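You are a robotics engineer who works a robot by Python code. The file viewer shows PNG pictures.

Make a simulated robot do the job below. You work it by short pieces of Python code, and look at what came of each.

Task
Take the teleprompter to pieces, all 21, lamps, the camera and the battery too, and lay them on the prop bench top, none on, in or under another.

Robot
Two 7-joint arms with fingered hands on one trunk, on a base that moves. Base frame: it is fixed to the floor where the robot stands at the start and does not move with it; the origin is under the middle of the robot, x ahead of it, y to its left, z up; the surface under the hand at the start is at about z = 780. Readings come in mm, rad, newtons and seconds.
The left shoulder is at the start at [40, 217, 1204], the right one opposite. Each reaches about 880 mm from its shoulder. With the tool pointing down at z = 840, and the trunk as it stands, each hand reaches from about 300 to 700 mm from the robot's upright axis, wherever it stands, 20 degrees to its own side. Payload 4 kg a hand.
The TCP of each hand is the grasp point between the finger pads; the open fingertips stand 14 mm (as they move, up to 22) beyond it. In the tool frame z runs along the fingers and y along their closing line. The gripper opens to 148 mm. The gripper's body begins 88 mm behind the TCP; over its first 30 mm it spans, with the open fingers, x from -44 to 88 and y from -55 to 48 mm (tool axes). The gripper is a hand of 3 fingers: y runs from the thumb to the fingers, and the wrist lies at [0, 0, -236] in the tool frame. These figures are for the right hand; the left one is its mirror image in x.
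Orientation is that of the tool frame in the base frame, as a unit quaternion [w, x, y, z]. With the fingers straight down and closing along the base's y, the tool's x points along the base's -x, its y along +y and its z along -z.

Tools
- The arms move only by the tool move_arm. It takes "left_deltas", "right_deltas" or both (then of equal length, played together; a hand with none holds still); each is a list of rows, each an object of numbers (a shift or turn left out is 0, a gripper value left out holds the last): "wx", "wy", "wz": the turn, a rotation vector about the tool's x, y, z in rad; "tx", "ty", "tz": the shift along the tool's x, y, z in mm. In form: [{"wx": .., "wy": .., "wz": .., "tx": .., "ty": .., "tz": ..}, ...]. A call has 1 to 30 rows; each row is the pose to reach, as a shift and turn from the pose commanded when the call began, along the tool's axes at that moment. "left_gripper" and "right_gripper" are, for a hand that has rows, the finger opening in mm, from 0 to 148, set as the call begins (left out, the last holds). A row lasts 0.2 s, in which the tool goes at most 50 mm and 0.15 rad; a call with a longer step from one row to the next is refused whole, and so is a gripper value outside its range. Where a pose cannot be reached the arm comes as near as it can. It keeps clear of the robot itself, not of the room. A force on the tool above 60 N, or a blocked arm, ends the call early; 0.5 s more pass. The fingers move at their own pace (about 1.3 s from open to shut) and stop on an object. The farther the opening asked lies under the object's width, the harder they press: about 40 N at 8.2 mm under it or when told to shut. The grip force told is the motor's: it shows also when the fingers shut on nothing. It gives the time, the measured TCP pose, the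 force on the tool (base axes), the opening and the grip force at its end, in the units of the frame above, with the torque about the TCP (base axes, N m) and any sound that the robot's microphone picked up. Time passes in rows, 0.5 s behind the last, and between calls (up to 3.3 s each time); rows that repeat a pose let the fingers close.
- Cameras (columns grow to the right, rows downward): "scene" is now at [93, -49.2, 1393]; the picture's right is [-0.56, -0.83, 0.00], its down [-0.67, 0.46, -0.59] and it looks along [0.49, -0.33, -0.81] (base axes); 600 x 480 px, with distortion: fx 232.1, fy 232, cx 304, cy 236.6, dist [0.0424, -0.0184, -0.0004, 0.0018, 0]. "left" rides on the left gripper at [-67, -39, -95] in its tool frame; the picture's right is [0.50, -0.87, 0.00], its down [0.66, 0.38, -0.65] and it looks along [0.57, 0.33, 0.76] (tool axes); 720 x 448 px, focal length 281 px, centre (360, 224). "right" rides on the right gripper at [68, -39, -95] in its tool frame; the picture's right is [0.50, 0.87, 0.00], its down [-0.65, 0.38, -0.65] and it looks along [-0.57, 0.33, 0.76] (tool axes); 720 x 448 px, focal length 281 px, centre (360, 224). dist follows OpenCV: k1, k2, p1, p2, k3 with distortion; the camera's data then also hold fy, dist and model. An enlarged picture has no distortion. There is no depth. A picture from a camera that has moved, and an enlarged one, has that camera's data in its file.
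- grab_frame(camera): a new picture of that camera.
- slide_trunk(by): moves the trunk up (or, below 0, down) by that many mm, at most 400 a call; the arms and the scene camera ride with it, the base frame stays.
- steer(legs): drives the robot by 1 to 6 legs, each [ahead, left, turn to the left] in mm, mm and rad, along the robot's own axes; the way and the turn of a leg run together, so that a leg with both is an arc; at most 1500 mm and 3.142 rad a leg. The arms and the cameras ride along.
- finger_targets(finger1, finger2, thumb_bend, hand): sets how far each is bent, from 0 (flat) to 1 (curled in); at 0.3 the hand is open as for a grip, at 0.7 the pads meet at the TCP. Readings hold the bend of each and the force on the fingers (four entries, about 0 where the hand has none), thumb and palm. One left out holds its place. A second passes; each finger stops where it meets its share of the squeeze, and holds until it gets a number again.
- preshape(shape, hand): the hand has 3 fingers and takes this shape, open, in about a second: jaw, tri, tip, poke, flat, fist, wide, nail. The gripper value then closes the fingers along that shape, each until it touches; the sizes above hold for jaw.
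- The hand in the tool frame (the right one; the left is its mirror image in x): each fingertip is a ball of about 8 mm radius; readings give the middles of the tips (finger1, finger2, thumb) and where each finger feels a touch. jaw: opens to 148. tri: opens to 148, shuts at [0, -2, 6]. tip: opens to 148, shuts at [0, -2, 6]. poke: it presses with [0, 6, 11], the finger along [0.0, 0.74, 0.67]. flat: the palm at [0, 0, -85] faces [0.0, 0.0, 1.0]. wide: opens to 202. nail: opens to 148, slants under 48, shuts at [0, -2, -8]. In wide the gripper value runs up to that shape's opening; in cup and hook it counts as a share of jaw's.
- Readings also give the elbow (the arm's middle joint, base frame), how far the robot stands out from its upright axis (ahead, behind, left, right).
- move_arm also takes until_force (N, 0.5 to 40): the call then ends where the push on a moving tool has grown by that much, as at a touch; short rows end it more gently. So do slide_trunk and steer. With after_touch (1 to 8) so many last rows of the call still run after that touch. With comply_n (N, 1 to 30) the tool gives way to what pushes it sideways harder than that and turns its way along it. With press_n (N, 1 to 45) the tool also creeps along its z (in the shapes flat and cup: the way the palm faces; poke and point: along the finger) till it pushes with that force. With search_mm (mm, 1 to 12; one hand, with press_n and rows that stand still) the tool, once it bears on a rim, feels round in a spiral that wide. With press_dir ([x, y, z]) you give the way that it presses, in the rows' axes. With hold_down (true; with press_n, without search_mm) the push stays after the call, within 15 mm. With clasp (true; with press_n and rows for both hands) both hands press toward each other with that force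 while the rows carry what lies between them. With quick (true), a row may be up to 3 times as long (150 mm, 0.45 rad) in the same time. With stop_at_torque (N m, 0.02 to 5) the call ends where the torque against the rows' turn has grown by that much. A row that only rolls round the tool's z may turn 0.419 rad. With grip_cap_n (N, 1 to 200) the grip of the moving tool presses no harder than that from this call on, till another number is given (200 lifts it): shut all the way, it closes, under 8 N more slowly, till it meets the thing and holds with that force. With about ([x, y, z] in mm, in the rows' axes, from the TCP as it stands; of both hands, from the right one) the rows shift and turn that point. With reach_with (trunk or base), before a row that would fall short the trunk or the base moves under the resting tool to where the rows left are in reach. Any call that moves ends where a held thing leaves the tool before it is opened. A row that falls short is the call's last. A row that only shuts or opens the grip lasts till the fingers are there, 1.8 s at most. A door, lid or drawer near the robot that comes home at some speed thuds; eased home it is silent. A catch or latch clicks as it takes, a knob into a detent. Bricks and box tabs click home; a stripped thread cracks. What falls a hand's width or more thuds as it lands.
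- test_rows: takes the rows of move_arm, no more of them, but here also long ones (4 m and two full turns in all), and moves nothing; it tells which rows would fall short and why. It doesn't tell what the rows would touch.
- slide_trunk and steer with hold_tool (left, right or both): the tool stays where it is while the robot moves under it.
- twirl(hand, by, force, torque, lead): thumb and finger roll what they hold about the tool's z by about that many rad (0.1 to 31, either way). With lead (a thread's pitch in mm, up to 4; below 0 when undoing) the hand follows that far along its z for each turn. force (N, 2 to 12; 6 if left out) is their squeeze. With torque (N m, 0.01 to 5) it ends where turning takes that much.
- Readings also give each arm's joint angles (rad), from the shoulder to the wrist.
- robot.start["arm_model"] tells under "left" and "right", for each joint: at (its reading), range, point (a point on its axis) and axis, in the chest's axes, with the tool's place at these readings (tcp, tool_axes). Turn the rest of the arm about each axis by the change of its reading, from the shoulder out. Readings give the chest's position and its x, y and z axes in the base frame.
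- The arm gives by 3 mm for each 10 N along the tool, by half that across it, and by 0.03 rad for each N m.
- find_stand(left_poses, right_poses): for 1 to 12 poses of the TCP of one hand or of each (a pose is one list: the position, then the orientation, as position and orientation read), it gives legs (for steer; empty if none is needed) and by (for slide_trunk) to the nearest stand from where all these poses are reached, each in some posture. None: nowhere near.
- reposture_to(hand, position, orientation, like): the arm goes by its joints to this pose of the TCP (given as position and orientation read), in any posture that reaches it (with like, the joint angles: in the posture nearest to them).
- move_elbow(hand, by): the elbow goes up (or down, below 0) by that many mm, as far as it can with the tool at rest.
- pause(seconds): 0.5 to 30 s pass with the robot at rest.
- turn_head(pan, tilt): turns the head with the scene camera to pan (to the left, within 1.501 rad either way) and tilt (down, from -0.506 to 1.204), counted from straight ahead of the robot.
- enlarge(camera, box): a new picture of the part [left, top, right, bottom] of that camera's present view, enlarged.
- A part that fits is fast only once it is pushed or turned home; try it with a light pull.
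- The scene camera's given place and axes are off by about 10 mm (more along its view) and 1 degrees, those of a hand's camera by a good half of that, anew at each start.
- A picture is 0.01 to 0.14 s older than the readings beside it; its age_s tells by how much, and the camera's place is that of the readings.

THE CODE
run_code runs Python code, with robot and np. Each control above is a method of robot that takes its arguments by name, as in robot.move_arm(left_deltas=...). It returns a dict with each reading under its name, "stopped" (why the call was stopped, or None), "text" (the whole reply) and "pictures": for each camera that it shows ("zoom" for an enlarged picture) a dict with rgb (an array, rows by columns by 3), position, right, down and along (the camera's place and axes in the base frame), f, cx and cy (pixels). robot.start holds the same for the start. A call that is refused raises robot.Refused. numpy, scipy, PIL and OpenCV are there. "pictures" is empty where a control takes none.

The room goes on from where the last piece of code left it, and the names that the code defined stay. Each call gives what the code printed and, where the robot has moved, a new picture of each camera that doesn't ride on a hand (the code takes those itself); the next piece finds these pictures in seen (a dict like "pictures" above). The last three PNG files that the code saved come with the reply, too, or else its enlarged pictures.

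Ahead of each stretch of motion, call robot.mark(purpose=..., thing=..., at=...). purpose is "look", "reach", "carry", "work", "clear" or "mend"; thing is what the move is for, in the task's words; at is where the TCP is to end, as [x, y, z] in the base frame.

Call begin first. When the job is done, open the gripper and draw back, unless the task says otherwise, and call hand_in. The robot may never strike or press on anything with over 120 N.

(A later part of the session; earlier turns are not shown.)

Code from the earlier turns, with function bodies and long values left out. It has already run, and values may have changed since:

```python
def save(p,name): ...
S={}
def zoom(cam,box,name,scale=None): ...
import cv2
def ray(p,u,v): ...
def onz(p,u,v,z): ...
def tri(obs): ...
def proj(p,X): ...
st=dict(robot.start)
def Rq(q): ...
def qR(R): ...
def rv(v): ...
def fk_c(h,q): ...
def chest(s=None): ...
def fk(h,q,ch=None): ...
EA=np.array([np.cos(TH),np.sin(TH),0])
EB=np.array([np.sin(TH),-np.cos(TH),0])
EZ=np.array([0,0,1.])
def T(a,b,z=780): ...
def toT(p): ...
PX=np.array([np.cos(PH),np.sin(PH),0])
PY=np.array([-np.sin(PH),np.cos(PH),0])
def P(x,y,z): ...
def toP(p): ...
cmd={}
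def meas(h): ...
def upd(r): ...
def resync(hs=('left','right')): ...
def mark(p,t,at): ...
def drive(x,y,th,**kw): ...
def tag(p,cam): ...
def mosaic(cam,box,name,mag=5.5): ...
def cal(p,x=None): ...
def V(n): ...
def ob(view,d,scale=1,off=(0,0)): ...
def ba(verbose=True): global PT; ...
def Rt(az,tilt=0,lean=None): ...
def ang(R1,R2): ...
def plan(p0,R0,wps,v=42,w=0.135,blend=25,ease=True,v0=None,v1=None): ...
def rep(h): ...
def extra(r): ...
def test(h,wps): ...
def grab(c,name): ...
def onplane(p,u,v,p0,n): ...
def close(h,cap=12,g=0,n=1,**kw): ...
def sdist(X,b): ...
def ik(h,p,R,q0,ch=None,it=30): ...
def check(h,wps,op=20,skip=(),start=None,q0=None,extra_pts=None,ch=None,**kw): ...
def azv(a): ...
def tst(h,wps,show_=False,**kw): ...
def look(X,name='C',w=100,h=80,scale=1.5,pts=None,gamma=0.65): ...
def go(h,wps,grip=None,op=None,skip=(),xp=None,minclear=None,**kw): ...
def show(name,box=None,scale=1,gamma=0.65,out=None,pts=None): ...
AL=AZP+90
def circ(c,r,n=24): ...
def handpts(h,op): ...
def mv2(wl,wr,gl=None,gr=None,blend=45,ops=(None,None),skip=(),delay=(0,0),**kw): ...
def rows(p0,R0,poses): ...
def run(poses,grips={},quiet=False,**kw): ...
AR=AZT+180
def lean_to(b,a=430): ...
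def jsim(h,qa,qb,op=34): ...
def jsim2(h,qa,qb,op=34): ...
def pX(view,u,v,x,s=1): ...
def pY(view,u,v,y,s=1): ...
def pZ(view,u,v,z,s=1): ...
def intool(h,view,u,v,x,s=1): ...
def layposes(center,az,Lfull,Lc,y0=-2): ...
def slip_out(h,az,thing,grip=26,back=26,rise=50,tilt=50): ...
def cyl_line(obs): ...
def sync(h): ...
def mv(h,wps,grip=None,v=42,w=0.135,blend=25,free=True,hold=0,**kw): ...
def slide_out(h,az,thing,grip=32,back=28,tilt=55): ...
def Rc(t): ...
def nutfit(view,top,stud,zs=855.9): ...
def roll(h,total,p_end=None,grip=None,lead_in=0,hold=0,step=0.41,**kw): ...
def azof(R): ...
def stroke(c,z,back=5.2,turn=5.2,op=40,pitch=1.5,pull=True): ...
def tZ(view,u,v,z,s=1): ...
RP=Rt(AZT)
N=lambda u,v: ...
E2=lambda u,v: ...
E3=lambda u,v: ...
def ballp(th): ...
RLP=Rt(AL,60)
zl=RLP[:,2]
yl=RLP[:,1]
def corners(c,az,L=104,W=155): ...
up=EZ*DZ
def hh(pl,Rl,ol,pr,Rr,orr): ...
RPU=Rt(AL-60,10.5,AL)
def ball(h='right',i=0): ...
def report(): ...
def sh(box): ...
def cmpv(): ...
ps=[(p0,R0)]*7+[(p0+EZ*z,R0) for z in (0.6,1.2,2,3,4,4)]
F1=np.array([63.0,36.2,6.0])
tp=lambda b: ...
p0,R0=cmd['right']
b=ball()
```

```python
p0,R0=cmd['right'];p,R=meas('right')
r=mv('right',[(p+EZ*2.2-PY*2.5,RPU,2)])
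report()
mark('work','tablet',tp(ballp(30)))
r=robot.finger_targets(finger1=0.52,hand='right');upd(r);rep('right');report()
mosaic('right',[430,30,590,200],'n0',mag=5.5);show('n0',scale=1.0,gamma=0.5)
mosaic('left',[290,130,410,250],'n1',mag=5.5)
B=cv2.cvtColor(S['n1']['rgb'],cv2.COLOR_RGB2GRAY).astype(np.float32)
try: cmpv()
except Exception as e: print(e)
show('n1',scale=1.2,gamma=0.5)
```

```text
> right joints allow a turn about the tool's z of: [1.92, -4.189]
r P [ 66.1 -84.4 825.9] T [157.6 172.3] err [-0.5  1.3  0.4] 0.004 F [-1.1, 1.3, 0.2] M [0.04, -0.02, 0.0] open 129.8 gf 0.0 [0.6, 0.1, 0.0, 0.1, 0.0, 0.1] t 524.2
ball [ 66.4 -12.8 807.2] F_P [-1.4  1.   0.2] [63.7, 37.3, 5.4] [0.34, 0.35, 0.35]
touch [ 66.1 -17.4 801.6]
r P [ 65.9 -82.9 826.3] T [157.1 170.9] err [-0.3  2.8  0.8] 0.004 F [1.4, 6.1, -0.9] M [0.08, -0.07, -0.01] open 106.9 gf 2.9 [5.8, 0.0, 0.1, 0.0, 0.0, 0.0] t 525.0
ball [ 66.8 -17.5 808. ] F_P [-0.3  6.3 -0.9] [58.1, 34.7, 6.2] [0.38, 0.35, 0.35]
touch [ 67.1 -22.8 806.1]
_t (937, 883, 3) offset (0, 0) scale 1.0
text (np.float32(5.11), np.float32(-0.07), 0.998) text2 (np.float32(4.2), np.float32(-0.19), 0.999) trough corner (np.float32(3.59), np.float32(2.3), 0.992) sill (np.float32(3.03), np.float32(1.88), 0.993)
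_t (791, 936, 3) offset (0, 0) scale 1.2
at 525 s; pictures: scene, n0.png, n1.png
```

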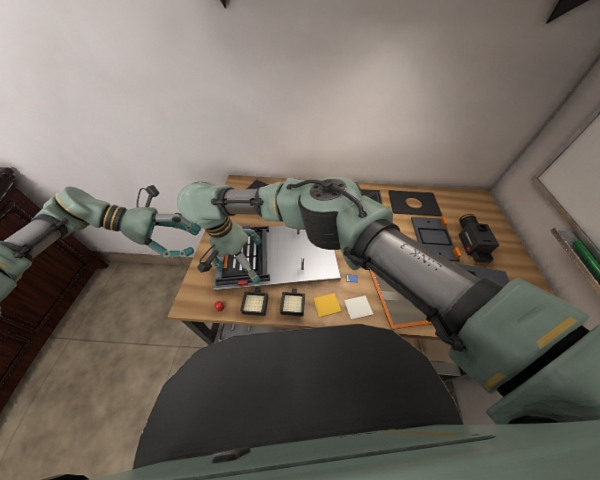

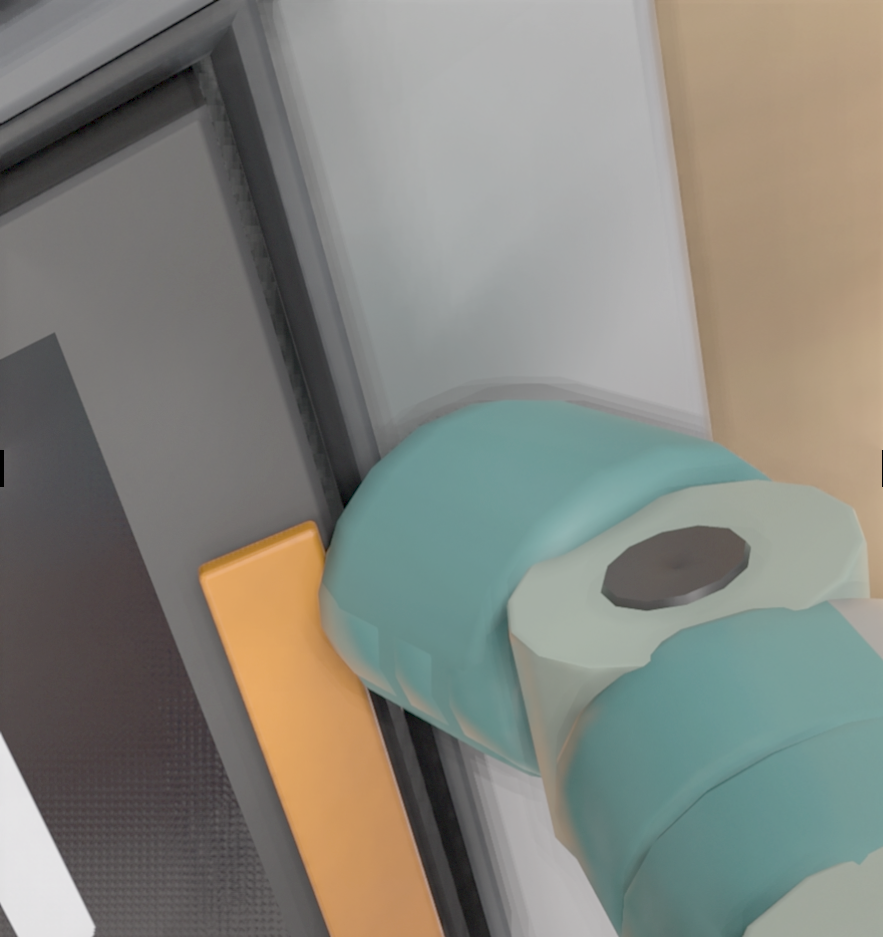

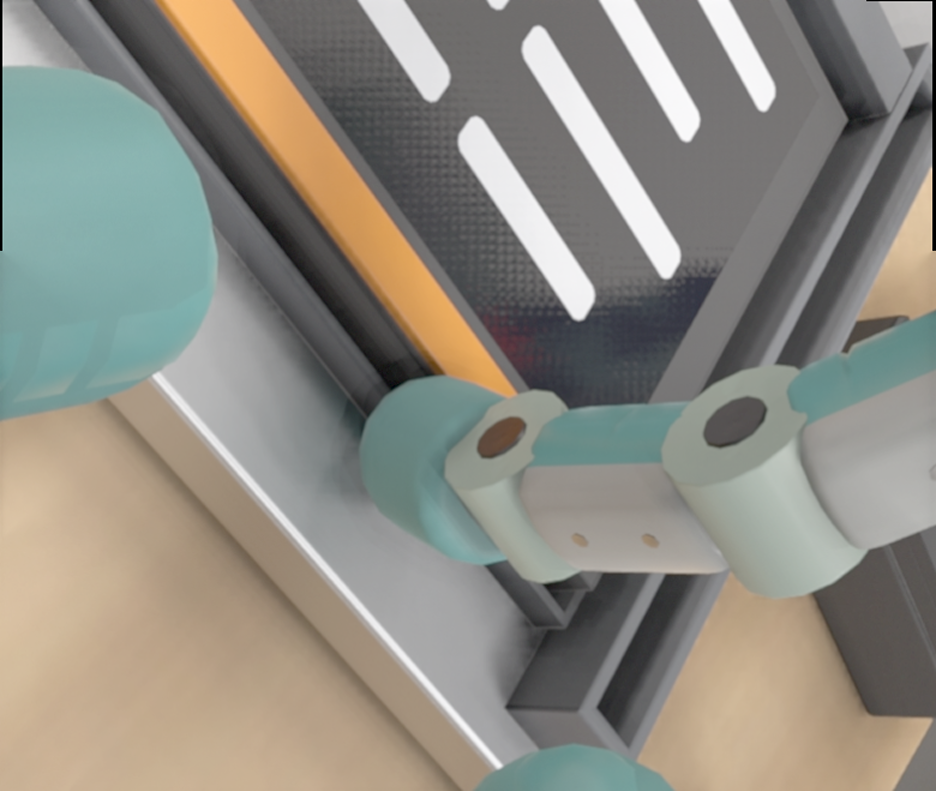

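```python
p0,R0=cmd['right']
def probe():
    global B
    report();mf=st.get('right_mean force');print('mean',(np.array(mf)@np.array([PX,PY,EZ]).T).round(2))
    mosaic('right',[430,30,590,200],'n0',mag=5.5);show('n0',scale=1.0,gamma=0.5)
    mosaic('left',[290,130,410,250],'n1',mag=5.5)
    B=cv2.cvtColor(S['n1']['rgb'],cv2.COLOR_RGB2GRAY).astype(np.float32)
    try: cmpv()
    except Exception as e: print(e)
    show('n1',scale=1.2,gamma=0.5)
r=run({'right':[(p0+EZ*1.5-PY*0.5,R0)]+[(p0+EZ*3-PY*1,R0)]*3})
probe()
```

```text
> right joints allow a turn about the tool's z of: [1.92, -4.189]
r P [ 66.5 -83.4 829.3] T [157.7 171.2] err [0.3 3.2 0.8] 0.006 F [3.1, 6.5, -0.5] M [0.09, -0.02, 0.02] open 106.4 gf 2.6 [6.2, 0.0, 0.1, 0.0, 0.0, 0.1] t 525.9
ball [ 66.5 -17.1 811. ] F_P [ 1.3  7.1 -0.5] [59.2, 34.4, 6.1] [0.38, 0.35, 0.35]
touch [ 65.4 -22.6 809.1]
mean [-0.1  6.7 -0.3]
_t (937, 883, 3) offset (0, 0) scale 1.0
text (12, np.float32(-9.62), 0.913) text2 (np.float32(8.72), np.float32(-2.58), 0.954) trough corner (np.float32(4.09), np.float32(1.1), 0.995) sill (np.float32(3.48), np.float32(1.25), 0.988)
_t (791, 936, 3) offset (0, 0) scale 1.2
at 526 s; pictures: scene, n0.png, n1.png
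```

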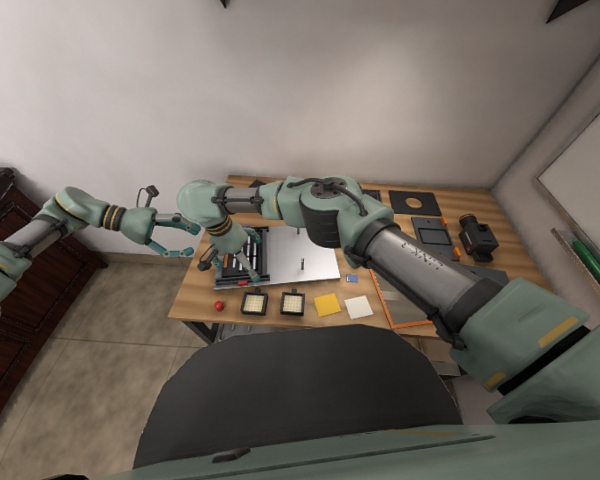

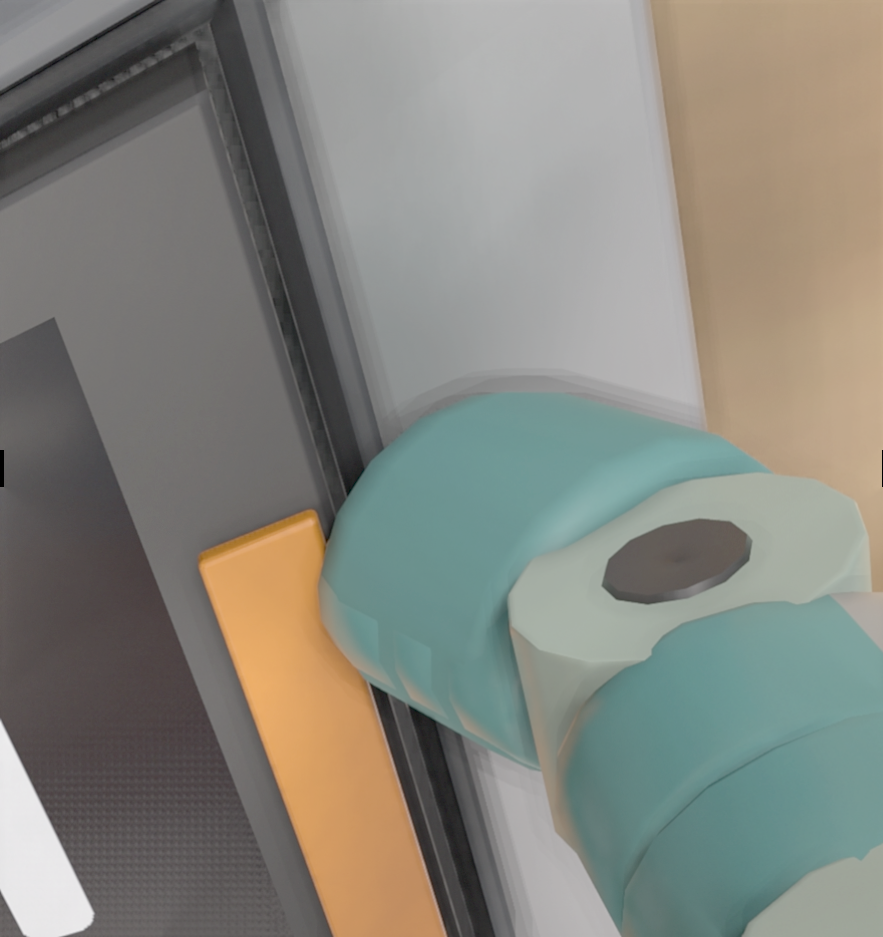

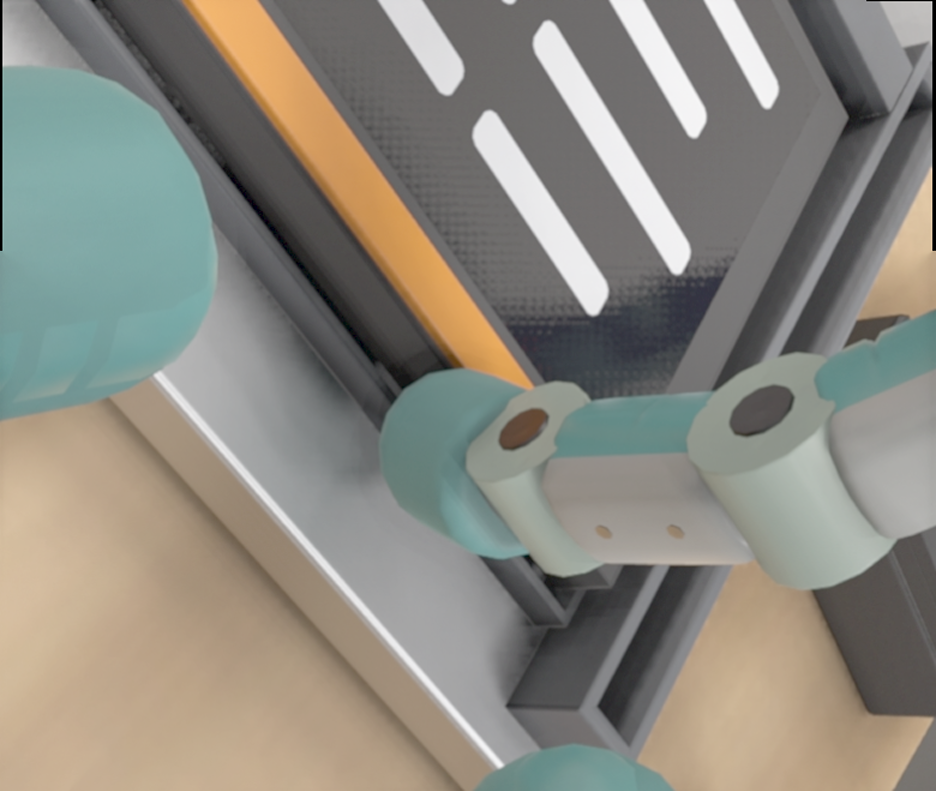

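```python
p0,R0=cmd['right']
ths=[3,5,7.5,10.5,13.5,16.5,19.5,22.5,25,27.5,29,30]
r=run({'right':[(p0+ballp(t)-ballp(1.7),R0) for t in ths]})
report()
grab('left','l6');show('l6',scale=1.6)
grab('right','r3');show('r3',scale=1.5)
```

```text
> right joints allow a turn about the tool's z of: [1.92, -4.538]
r P [  65.6 -100.6  878.4] T [159.8 188.4] err [-0.6  3.1  2.4] 0.011 F [1.2, 5.8, 2.3] M [0.26, -0.07, -0.01] open 106.5 gf 2.8 [6.0, 0.0, 0.1, 0.0, 0.0, 0.0] t 528.8
ball [ 65.5 -35.5 860.8] F_P [-0.4  5.9  2.3] [58.2, 33.5, 6.2] [0.38, 0.35, 0.35]
touch [ 66.  -39.1 858.9]
_t (717, 1152, 3) offset (0, 0) scale 1.6
_t (672, 1080, 3) offset (0, 0) scale 1.5
at 529 s; pictures: scene, l6.png, r3.png
```

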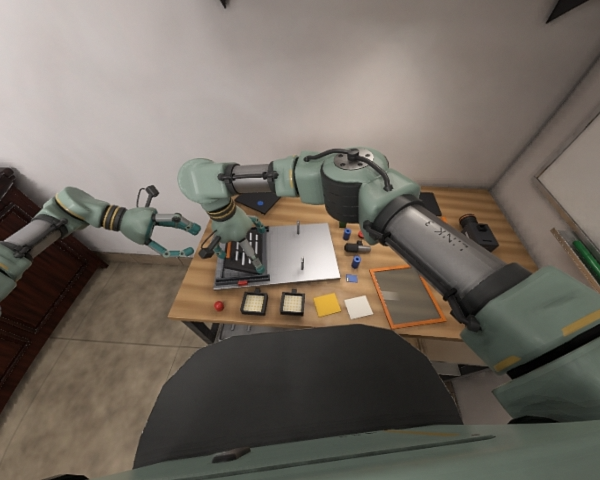

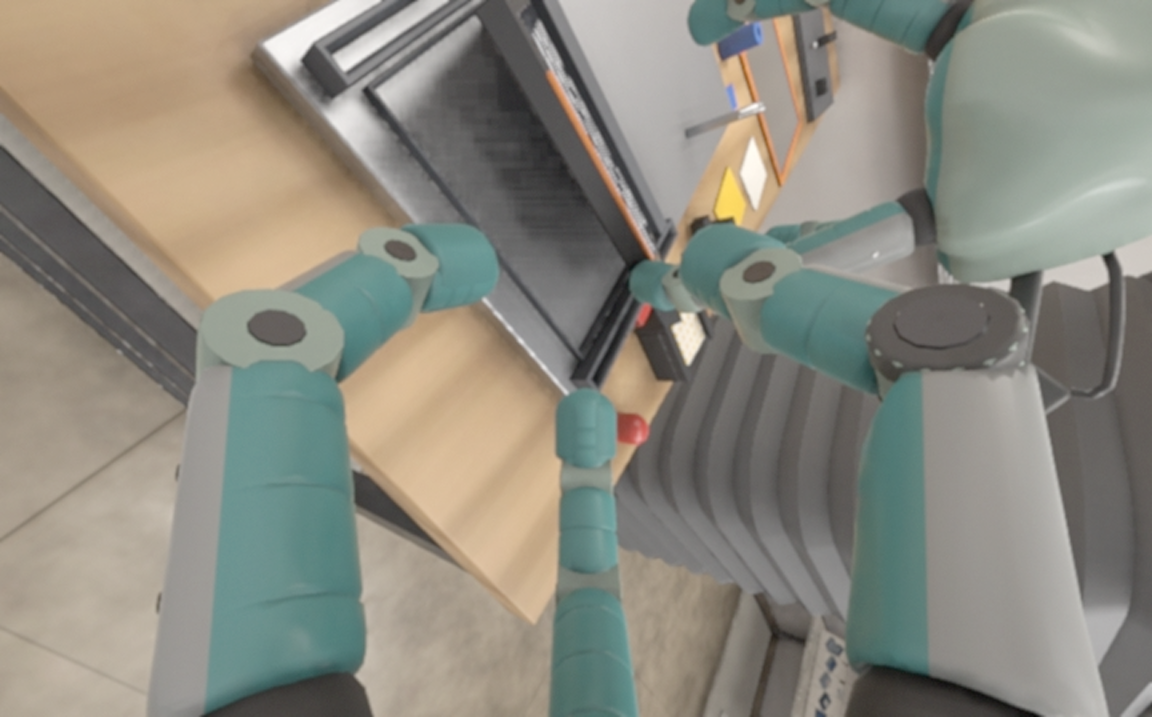

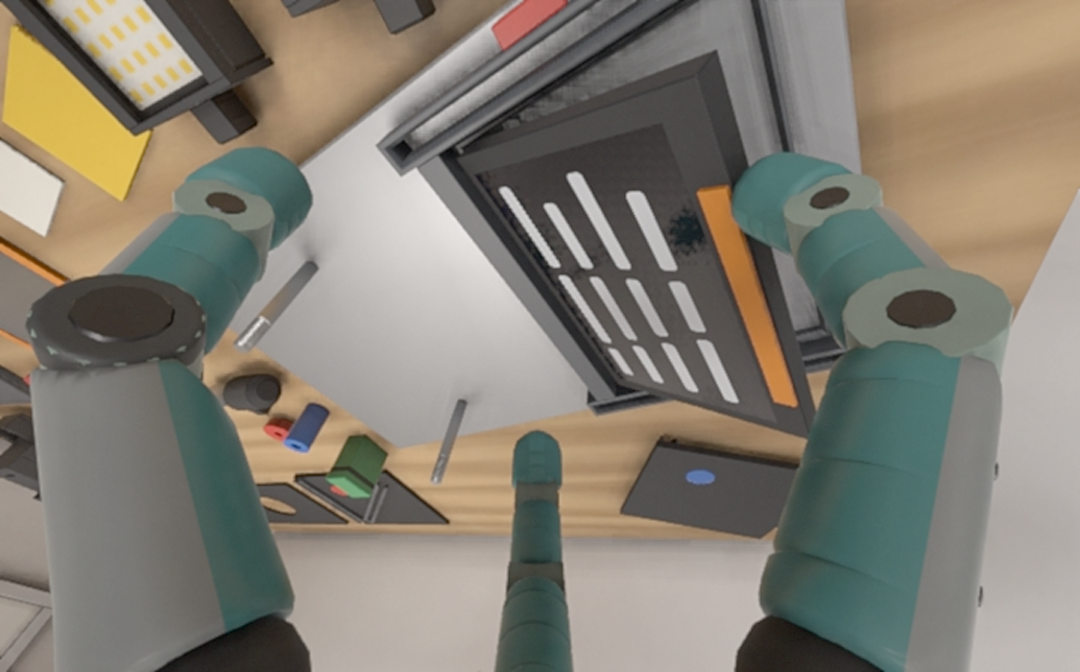

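```python
X,e=tri([(V('r3'),797/1.5,405/1.5),(V('l6'),546/1.6,72/1.6)]);print('strip far front',toP(X),e)
print('strip near front',pX('r3',728,185,58,1.5),'near top corner',pX('r3',698,76,31.3,1.5),'near bottom corner',pX('r3',716,51,31.3,1.5),'near back top',pX('r3',458,159,31.3,1.5))
print('far top corner',pX('l6',517,12,185.8,1.6),'far bottom corner',pX('l6',478,12,185.8,1.6))
print(meas('left')[0],toP(meas('left')[0]))
```

```text
strip far front [159.2 -41.2 857. ] 0.4747005642108646
strip near front [ 58.  -42.1 858.7] near top corner [ 31.3 -41.6 859.1] near bottom corner [ 31.3 -36.8 849.5] near back top [  31.3 -125.5  810.4]
far top corner [    185.8 -124811.9  -93023.8] far bottom corner [185.8 -47.6 839. ]
[566.1 -81.1 893.1] [112.   45.4 893.1]
at 529 s; pictures: none, as the robot has not moved
```

```python
gl=P(113,-38.2,852.3)+zl*16+yl*4.4
pr,Rr=meas('right')
print([hh(gl-zl*b,RLP,56,pr,Rr,[130,118,130])[0] for b in (90,70,50,30,15,0)])
mark('reach','tablet',gl)
r=mv('left',[(gl-zl*45,RLP,28),(gl-zl*15,RLP,16),(gl,RLP,9)],blend=5)
report()
grab('left','l6');show('l6',scale=1.5)
grab('right','r3');show('r3',scale=1.5)
```

```text
[37, 30, 21, 15, 15, 15]
  > left joints allow a turn about the tool's z of: [0.873, -5.585]
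l P [112.4 -47.  841.6] T [196.9 127.6] err [0.2 2.9 1.1] 0.007 F [-0.7, -0.4, -0.2] M [0.01, 0.02, 0.02] open 54.6 gf 0.0 [0.0, 0.0, 0.1, 0.0, 0.1, 0.1] t 530.7
ball [ 65.3 -35.8 861.1] F_P [0.6 5.3 3. ] [58.2, 33.5, 6.2] [0.38, 0.35, 0.35]
touch [ 66.1 -39.6 858.8]
_t (672, 1080, 3) offset (0, 0) scale 1.5
_t (672, 1080, 3) offset (0, 0) scale 1.5
at 531 s; pictures: scene, l6.png, r3.png
```

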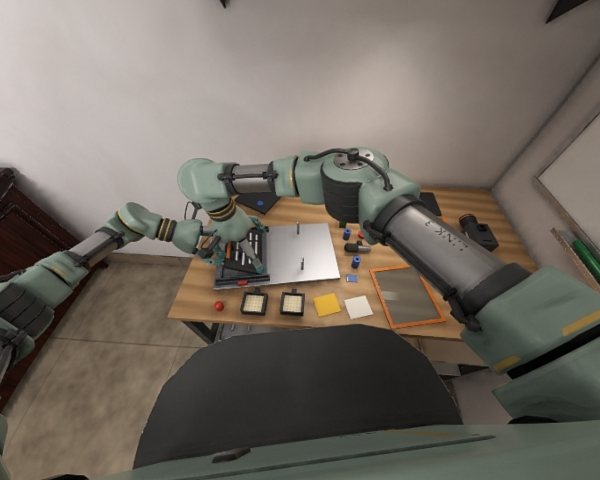

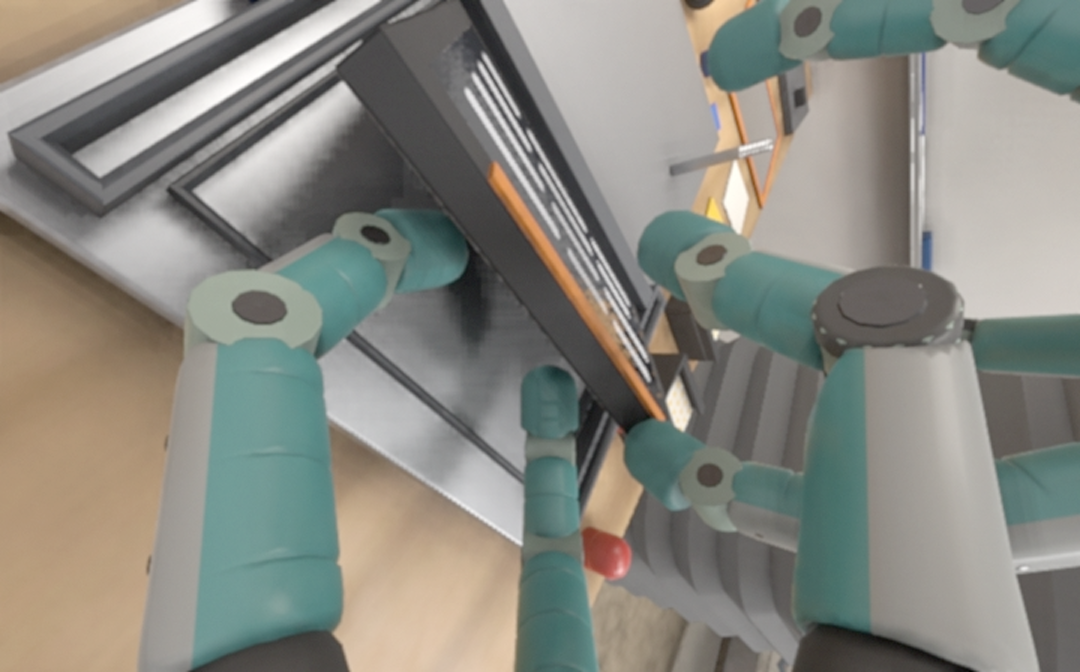

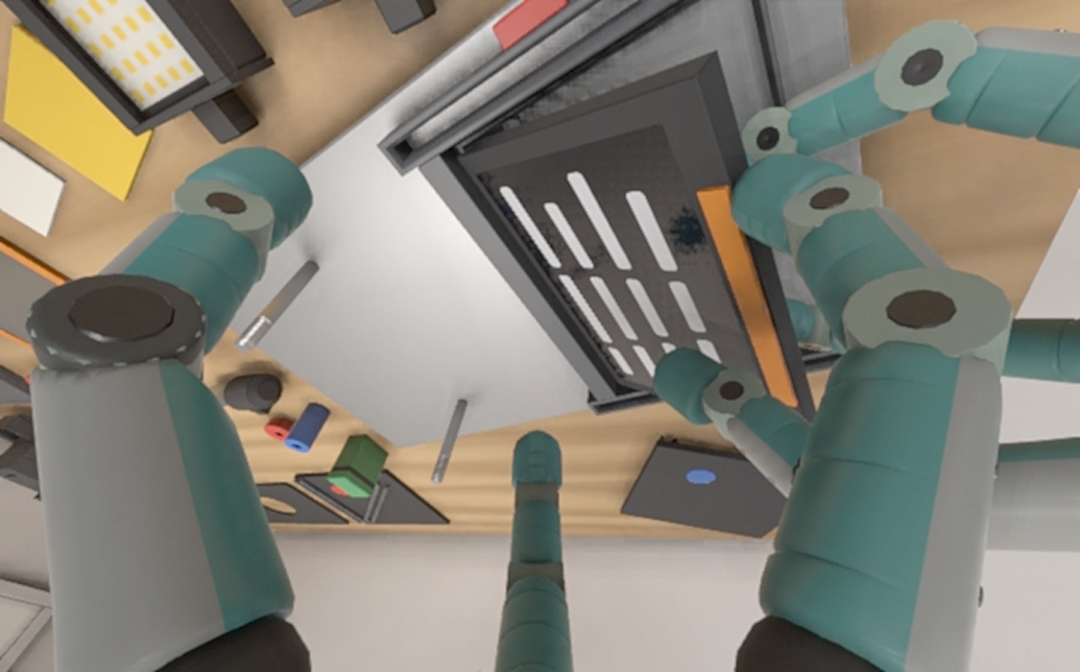

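```python
X,e=tri([(V('r3'),797/1.5,405/1.5),(V('l6'),488/1.5,177/1.5)]);p,R=meas('left');print('strip far front',toP(X),e,'in tool',(R.T@(X-p)).round(1))
close('left',20)
print(st.get('left_touch'));report()
grab('left','l6');show('l6',scale=1.5)
grab('right','r3');show('r3',scale=1.5)
```

```text
strip far front [158.  -41.2 857.6] 0.015102573379276113 in tool [-45.6 -10.7 -13.2]
  > left joints allow a turn about the tool's z of: [0.873, -5.585]
l P [113.7 -48.3 840.1] T [198.4 128.7] err [ 1.1  1.3 -0.4] 0.007 F [0.1, -0.9, -0.6] M [0.0, -0.02, 0.01] open 11.2 gf 19.6 [9.4, 8.7, 0.0, 0.1, 9.1, 0.0] t 533.0
  tips [[-4.4, 4.7, 5.5], [6.9, 4.6, 4.6], [-0.1, -16.9, 6.1]] [0.71, 0.7, 0.64]
[[-2.4, 1.8, 4.8], [3.3, 2.3, 5.1], [0.1, -11.6, 5.3]]
ball [ 65.4 -35.7 861.2] F_P [0.2 4.6 2.9] [58.2, 33.5, 6.2] [0.38, 0.35, 0.35]
touch [ 65.9 -40.6 858.1]
_t (672, 1080, 3) offset (0, 0) scale 1.5
_t (672, 1080, 3) offset (0, 0) scale 1.5
at 533 s; pictures: scene, l6.png, r3.png
```

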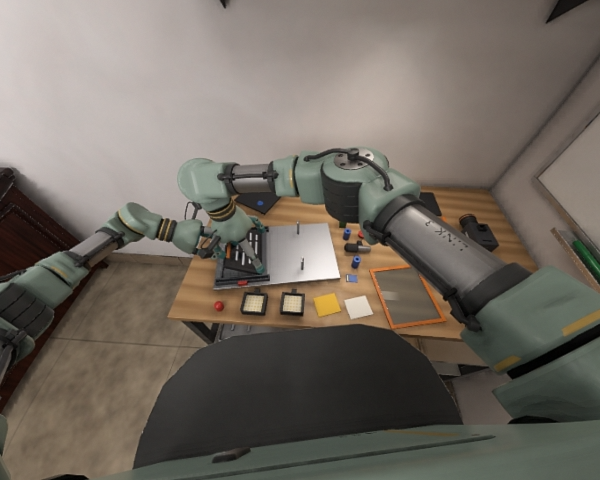

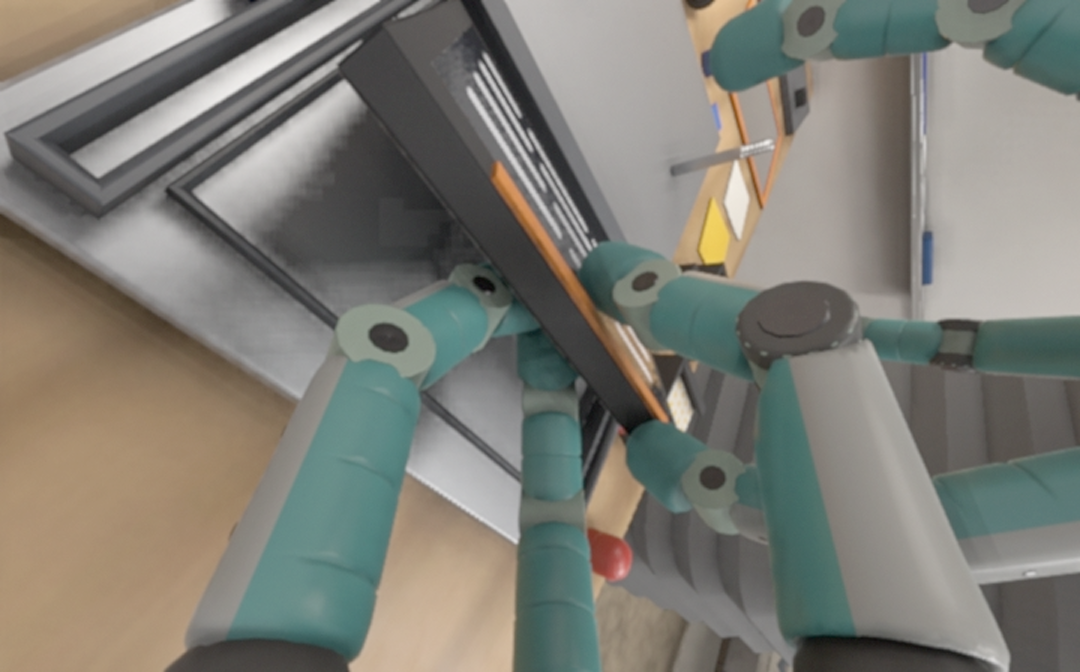

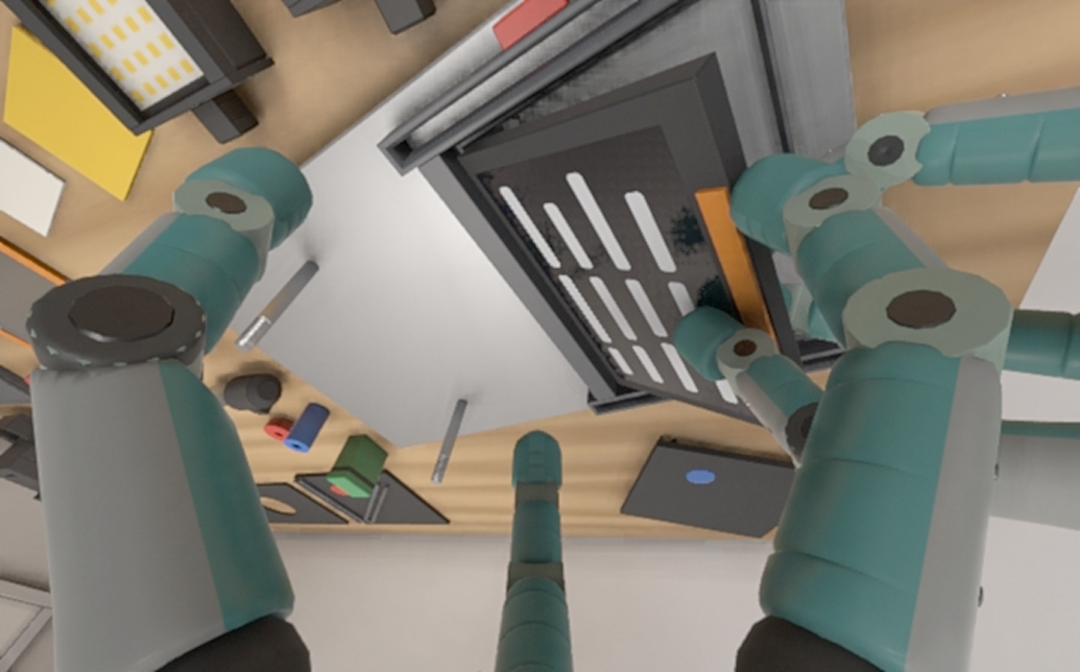

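```python
pr,Rr=meas('right');cmd['right']=(pr,RPU);sync('left');pl,Rl=cmd['left']
park=T(140,600,1020)
wr=[(pr+PY*3+EZ*4,RPU,5),(pr+EZ*48+PY*2-PX*6,RPU,22),(T(140,300,990),Rt(AL-70,5,AL)),(park,RP)]
wl=[(pl-zl*6+EZ*5,Rl,5),(pl-zl*10+EZ*25,Rl,10),(pl-zl*10+EZ*62,Rl,16)]
psr=plan(*cmd['right'],wr,blend=20);psl=[cmd['left']]*8+plan(*cmd['left'],wl,blend=8)
n=max(len(psl),len(psr));print(len(psl),len(psr))
d=[hh(*psl[min(i,len(psl)-1)],12,*psr[min(i,len(psr)-1)],146)[0] for i in range(n)];print(d)
check('right',wr,op=146,blend=20);t=tst('right',wr,blend=20);print(t,tst('left',wl))
if min(d)>10 and t.startswith('every'):
    mark('clear','tablet',park)
    run({'right':psr[:8],'left':psl[:8]},{'right':146},grip_cap_n=30)
    mark('carry','tablet',T(445,340,802))
    run({'right':psr[8:],'left':psl[8:]})
    print(st['left_fingertips'],st.get('left_touch'))
    grab('left','l6');show('l6',scale=1.5)
    look(P(110,-80,860),w=140,h=110,scale=1.3)
```

```text
15 15
[8, 17, 30, 36, 51, 81, 116, 149, 186, 225, 263, 302, 338, 375, 392]
15 rows; ik err 0.2 q [1.84, 1.06, -1.79, 2.13, 2.27, -1.83, 1.8] elbowT [  18.6  851.4 1268.7]
every row is in reach every row is in reach
at 533 s; pictures: scene
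```

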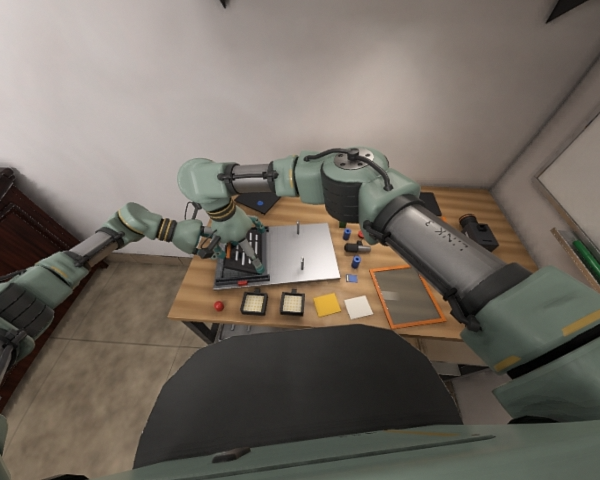

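```python
wr=[(pr+PY*2+EZ*5-PX*2,RPU,6),(pr+EZ*48+PY*2-PX*8,RPU,22),(T(140,300,990),Rt(AL-70,5,AL)),(park,RP)]
psr=plan(*cmd['right'],wr,blend=20);psl=[cmd['left']]*7+plan(*cmd['left'],wl,blend=8)
n=max(len(psl),len(psr))
d=[hh(*psl[min(i,len(psl)-1)],12,*psr[min(i,len(psr)-1)],134)[0] for i in range(n)];print(d)
if min(d)>10:
    mark('carry','tablet',wl[-1][0])
    run({'right':psr,'left':psl},{'right':134},grip_cap_n=30)
    print(st['left_fingertips'],st.get('left_touch'))
    grab('left','l6');show('l6',scale=1.5)
    look(P(110,-80,860),w=140,h=110,scale=1.3)
```

```text
[12, 23, 32, 38, 57, 88, 123, 157, 194, 231, 269, 304, 340, 378, 397]
  > left joints allow a turn about the tool's z of: [1.047, -5.585]
  > right joints allow a turn about the tool's z of: [1.396, -5.411]
r P [ -22.3 -507.2 1019.7] T [141.9 604. ] err [-0.  -4.4 -0.3] 0.003 F [0.2, -0.2, 0.9] M [-0.01, 0.03, -0.02] open 134.7 gf 0.0 [0.1, 0.0, 0.0, 0.1, 0.0, 0.0] t 537.6
l P [111.9 -42.2 908.8] T [195.6 122.9] err [-2.4 -1.9  1.7] 0.005 F [-0.7, -0.5, -2.8] M [0.09, -0.01, 0.0] open 12.9 gf 30.3 [0.0, 0.0, 0.1, 0.0, 26.1, 0.1] t 537.6
[[-4.5, 6.0, 3.5], [6.4, 4.9, 3.5], [-0.1, -16.7, 4.9]] [None, None, [-0.8, -11.4, 4.1]]
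_t (672, 1080, 3) offset (0, 0) scale 1.5
_t (786, 1000, 3) offset (0, 0) scale 1.3
at 538 s; pictures: scene, l6.png, C.png
```

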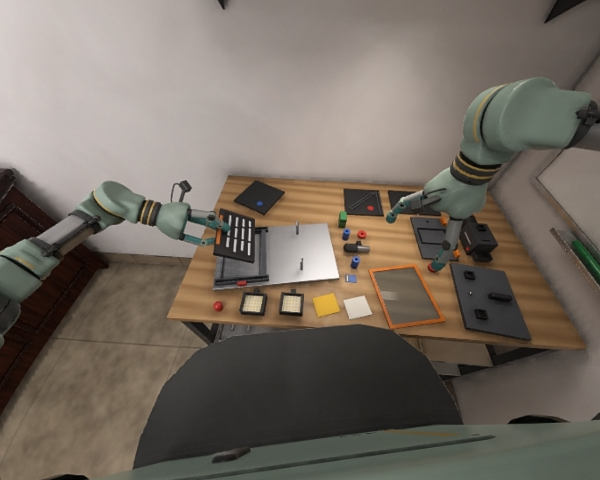

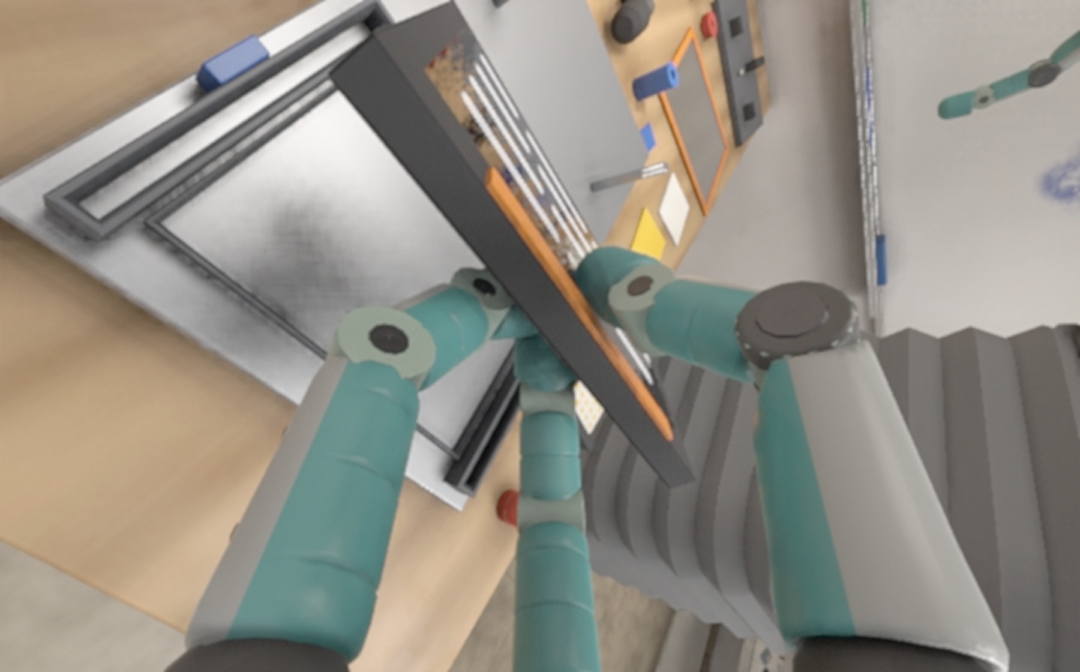

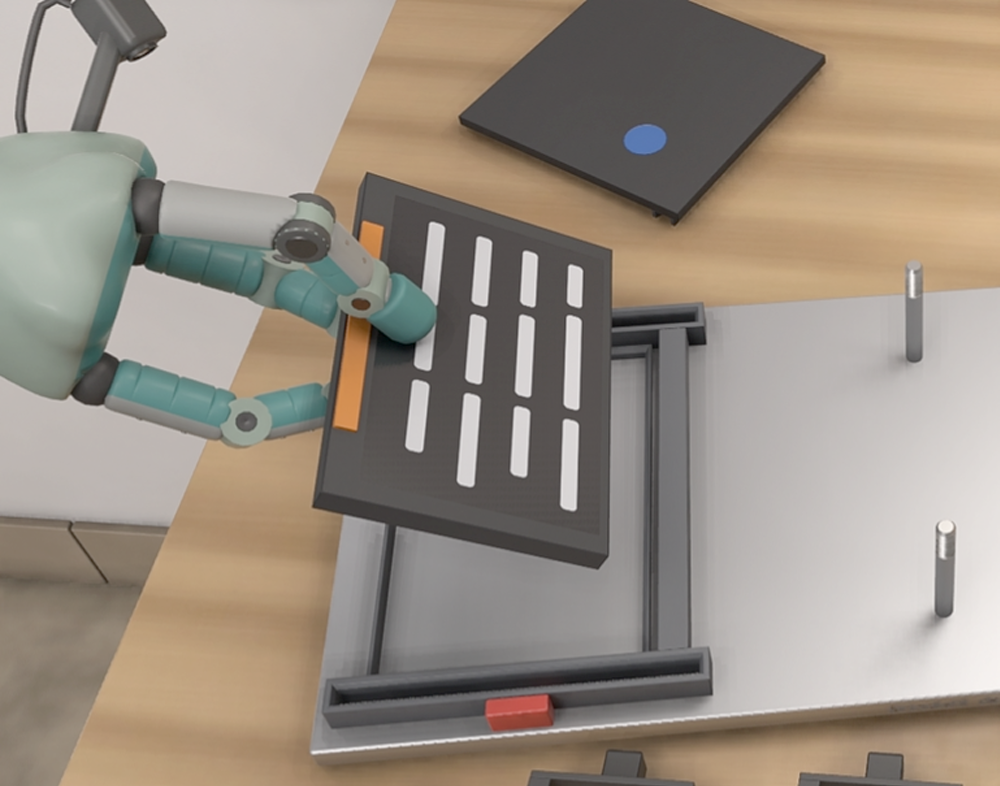

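```python
p,R=meas('left');TB={}
for n,a,b in [('ftf',(372,34),(366,172)),('ftb',(455,2),(612,249)),('ntf',(694,479),(319,484)),('nbf',(670,486),(313,506)),('strip',(486,183),(363,222))]:
    X,e=tri([(V('l6'),a[0]/1.5,a[1]/1.5),(V('C'),b[0]/1.3,b[1]/1.3)]);TB[n]=R.T@(X-p);print(n,toP(X),round(e,2),TB[n].round(1))
print('ntb',(R.T@(onplane(V('C'),608/1.3,556/1.3,p+R@TB['ntf'],PX)-p)).round(1))
```

```text
ftf [185.3 -32.3 924.9] 0.05 [-73.4  -8.7 -16.9]
ftb [ 186.  -120.6  870.5] 0.42 [-74.4  -5.7  86.8]
ntf [ 32.9 -34.8 927.7] 0.2 [ 79.  -13.  -15.6]
nbf [ 30.3 -30.9 918.9] 0.04 [ 81.7  -3.4 -14.5]
strip [157.4 -34.3 925.2] 0.19 [-45.5 -10.1 -15.2]
ntb [78.7 -6.5 90.2]
at 538 s; pictures: none, as the robot has not moved
```

```python
h='left'
AZL=AR-36;dL=azv(AZL);cen=T(472,361,780)
Eb=np.array([3,4.5,88.]);E=cen-dL*52
def pre(t,gap):
    R=Rt(AZL,t);return E+EZ*gap-R@Eb,R
Cc=np.array([3,0,5.])   # underside of the tablet at the pinch
def at2(hh_,t):
    R=Rt(AZL,t);C=E+dL*np.sqrt(83.1**2-hh_**2)+EZ*hh_;return C-R@Cc,R
xpT=np.array([[x,y+ (z+16)*0.045,z,1] for x in (-74,3,80) for y in (-11,0) for z in (-16,36,88)])
p0,R0=pre(58,12);print(toT(p0),toT(at2(18,62)[0]),(p0+R0@Cc)[2]-792)
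from matplotlib.path import Path
```

```text
[457.4 346.7 842.4] [446.6 338.9 800.3] 47.79951536405997
Traceback (most recent call last):
  File "code160", line 11, in <module>
    from matplotlib.path import Path
ModuleNotFoundError: No module named 'matplotlib'
at 538 s; pictures: none, as the robot has not moved
```

```python
WF=np.array([[435.8,65.4],[561.6,123.9],[503.4,248.6],[376.9,187.9]],np.float32)
def dwf(p,R,op):
    H=handpts('left',op);X=p+H[:,:3]@R.T;out=[]
    for x,r_ in zip(X,H[:,3]):
        t=toT(x);d=max(0,-cv2.pointPolygonTest(WF,(float(t[0]),float(t[1])),True));out.append(np.hypot(d,max(0,t[2]-794))-r_)
    return round(min(out))
print(dwf(*at2(18,62),12),dwf(at2(18,62)[0]+dL*28,Rt(AZL,56),45))
sync(h);pl,Rl=cmd[h]
wc=[(pl+EZ*40+EA*40+EB*25,Rt(AL+8,59)),(p0+up,R0)]
q=check(h,wc,op=12,extra_pts=xpT,blend=35);print(tst(h,wc+[(a+up,b) for a,b in (pre(58,0),at2(30,60),at2(17,62))],blend=35))
c0,C0=chest();ch=(c0-up,C0)
check(h,[pre(58,0),at2(30,60),at2(17,62),(at2(17,62)[0]+dL*30+EZ*4,Rt(AZL,56))],op=30,start=(p0,R0),q0=q,ch=ch,skip=('wf',))
check('right',[(meas('right')[0]-up,meas('right')[1])],op=134,start=(meas('right')[0]-up+EZ,meas('right')[1]),ch=ch)
print([toT(p0+R0@np.array([x,y,z])).tolist() for x,y,z in [(-74,4.5,88),(80,4.5,88),(-74,0,-16),(80,0,-16)]])
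```

```text
40 30
11 rows; ik err 0.3 q [1.23, 0.05, -1.22, 0.81, -2.05, 0.65, -0.36] elbowT [  42.2  112.4 1104.1]
every row is in reach
4 rows; ik err 0.1 q [1.15, 0.18, -1.26, 1.03, -2.19, 0.65, -0.19] elbowT [ 22.3  68.1 957.3]
  table 0 row 2 [20.0, 12.0, 6.0]
  plate 8 row 3 [49.0, 28.0, -44.0]
  sp2 21 row 3 [36.0, 0.0, -115.0]
2 rows; ik err 0.1 q [1.87, 1.05, -1.82, 2.13, 2.26, -1.81, 1.79] elbowT [  19.1  855.  1152. ]
[[559.3283481340177, 329.27052455233763, 792.0], [468.8094192809769, 453.8591416860796, 792.0], [489.9046862697304, 278.831281758069, 850.9278199129573], [399.3857574166896, 403.41989889181093, 850.9278199129573]]
at 538 s; pictures: scene
```

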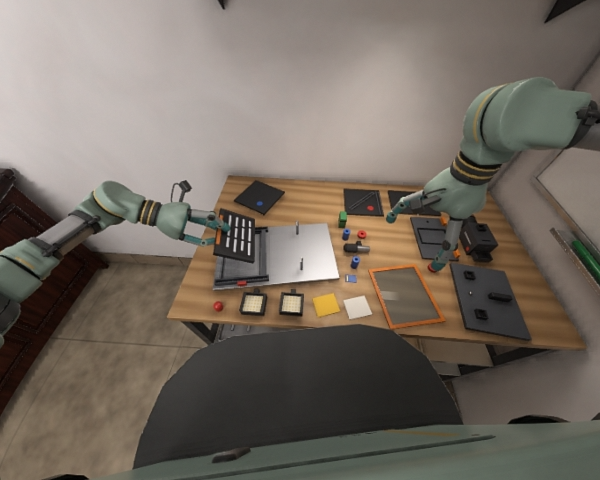

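```python
mark('carry','tablet',at2(18,62)[0])
go(h,wc,op=12,xp=xpT,blend=35,v=36)
r=robot.slide_trunk(by=-114);upd(r);print(r['stopped']);resync() if False else None
for hh_ in ('left','right'): cmd[hh_]=meas(hh_);rep(hh_)
print(st['left_fingertips'],st['left_finger forces'],st['chest position'])
grab('left','l6');show('l6',scale=1.5)
grab('scene','scN')
look(T(440,340,800),w=150,h=110,scale=1.3)
```

```text
12 rows; ik err 0.3 q [1.23, 0.05, -1.22, 0.81, -2.05, 0.65, -0.36] elbowT [  42.1  112.6 1103.8]
  > left joints allow a turn about the tool's z of: [2.793, -3.84]
l P [ 330.4 -307.2  962.8] T [455.7 347.2] err [-1.7  0.2  0.4] 0.009 F [-0.5, -0.9, -2.3] M [0.07, 0.09, 0.02] open 12.9 gf 30.2 [0.1, 0.1, 0.0, 0.0, 25.8, 0.0] t 541.7
  q [1.222, 0.082, -1.22, 0.869, -2.086, 0.656, -0.321] elbowT [  41.   106.5 1105.4]
None
l P [ 332.3 -307.6  851.4] T [457.6 347.3] err [0. 0. 0.] 0.000 F [0.0, 0.5, -2.5] M [0.07, 0.02, -0.01] open 12.9 gf 30.1 [0.0, 0.0, 0.0, 0.1, 25.8, 0.1] t 543.9
r P [ -23.  -505.9  906. ] T [141.  602.8] err [0. 0. 0.] 0.000 F [-0.7, -0.9, -0.5] M [0.03, 0.0, 0.02] open 134.7 gf 0.0 [0.1, 0.0, 0.0, 0.0, 0.0, 0.1] t 543.9
[[-4.5, 6.0, 3.5], [6.4, 4.9, 3.5], [-0.1, -16.7, 4.9]] [0.0, 0.0, 0.0, 0.1, 25.8, 0.1] [-16.3, -193.2, 1102.6]
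_t (672, 1080, 3) offset (0, 0) scale 1.5
_t (788, 1067, 3) offset (0, 0) scale 1.3
at 544 s; pictures: scene, l6.png, C.png
```

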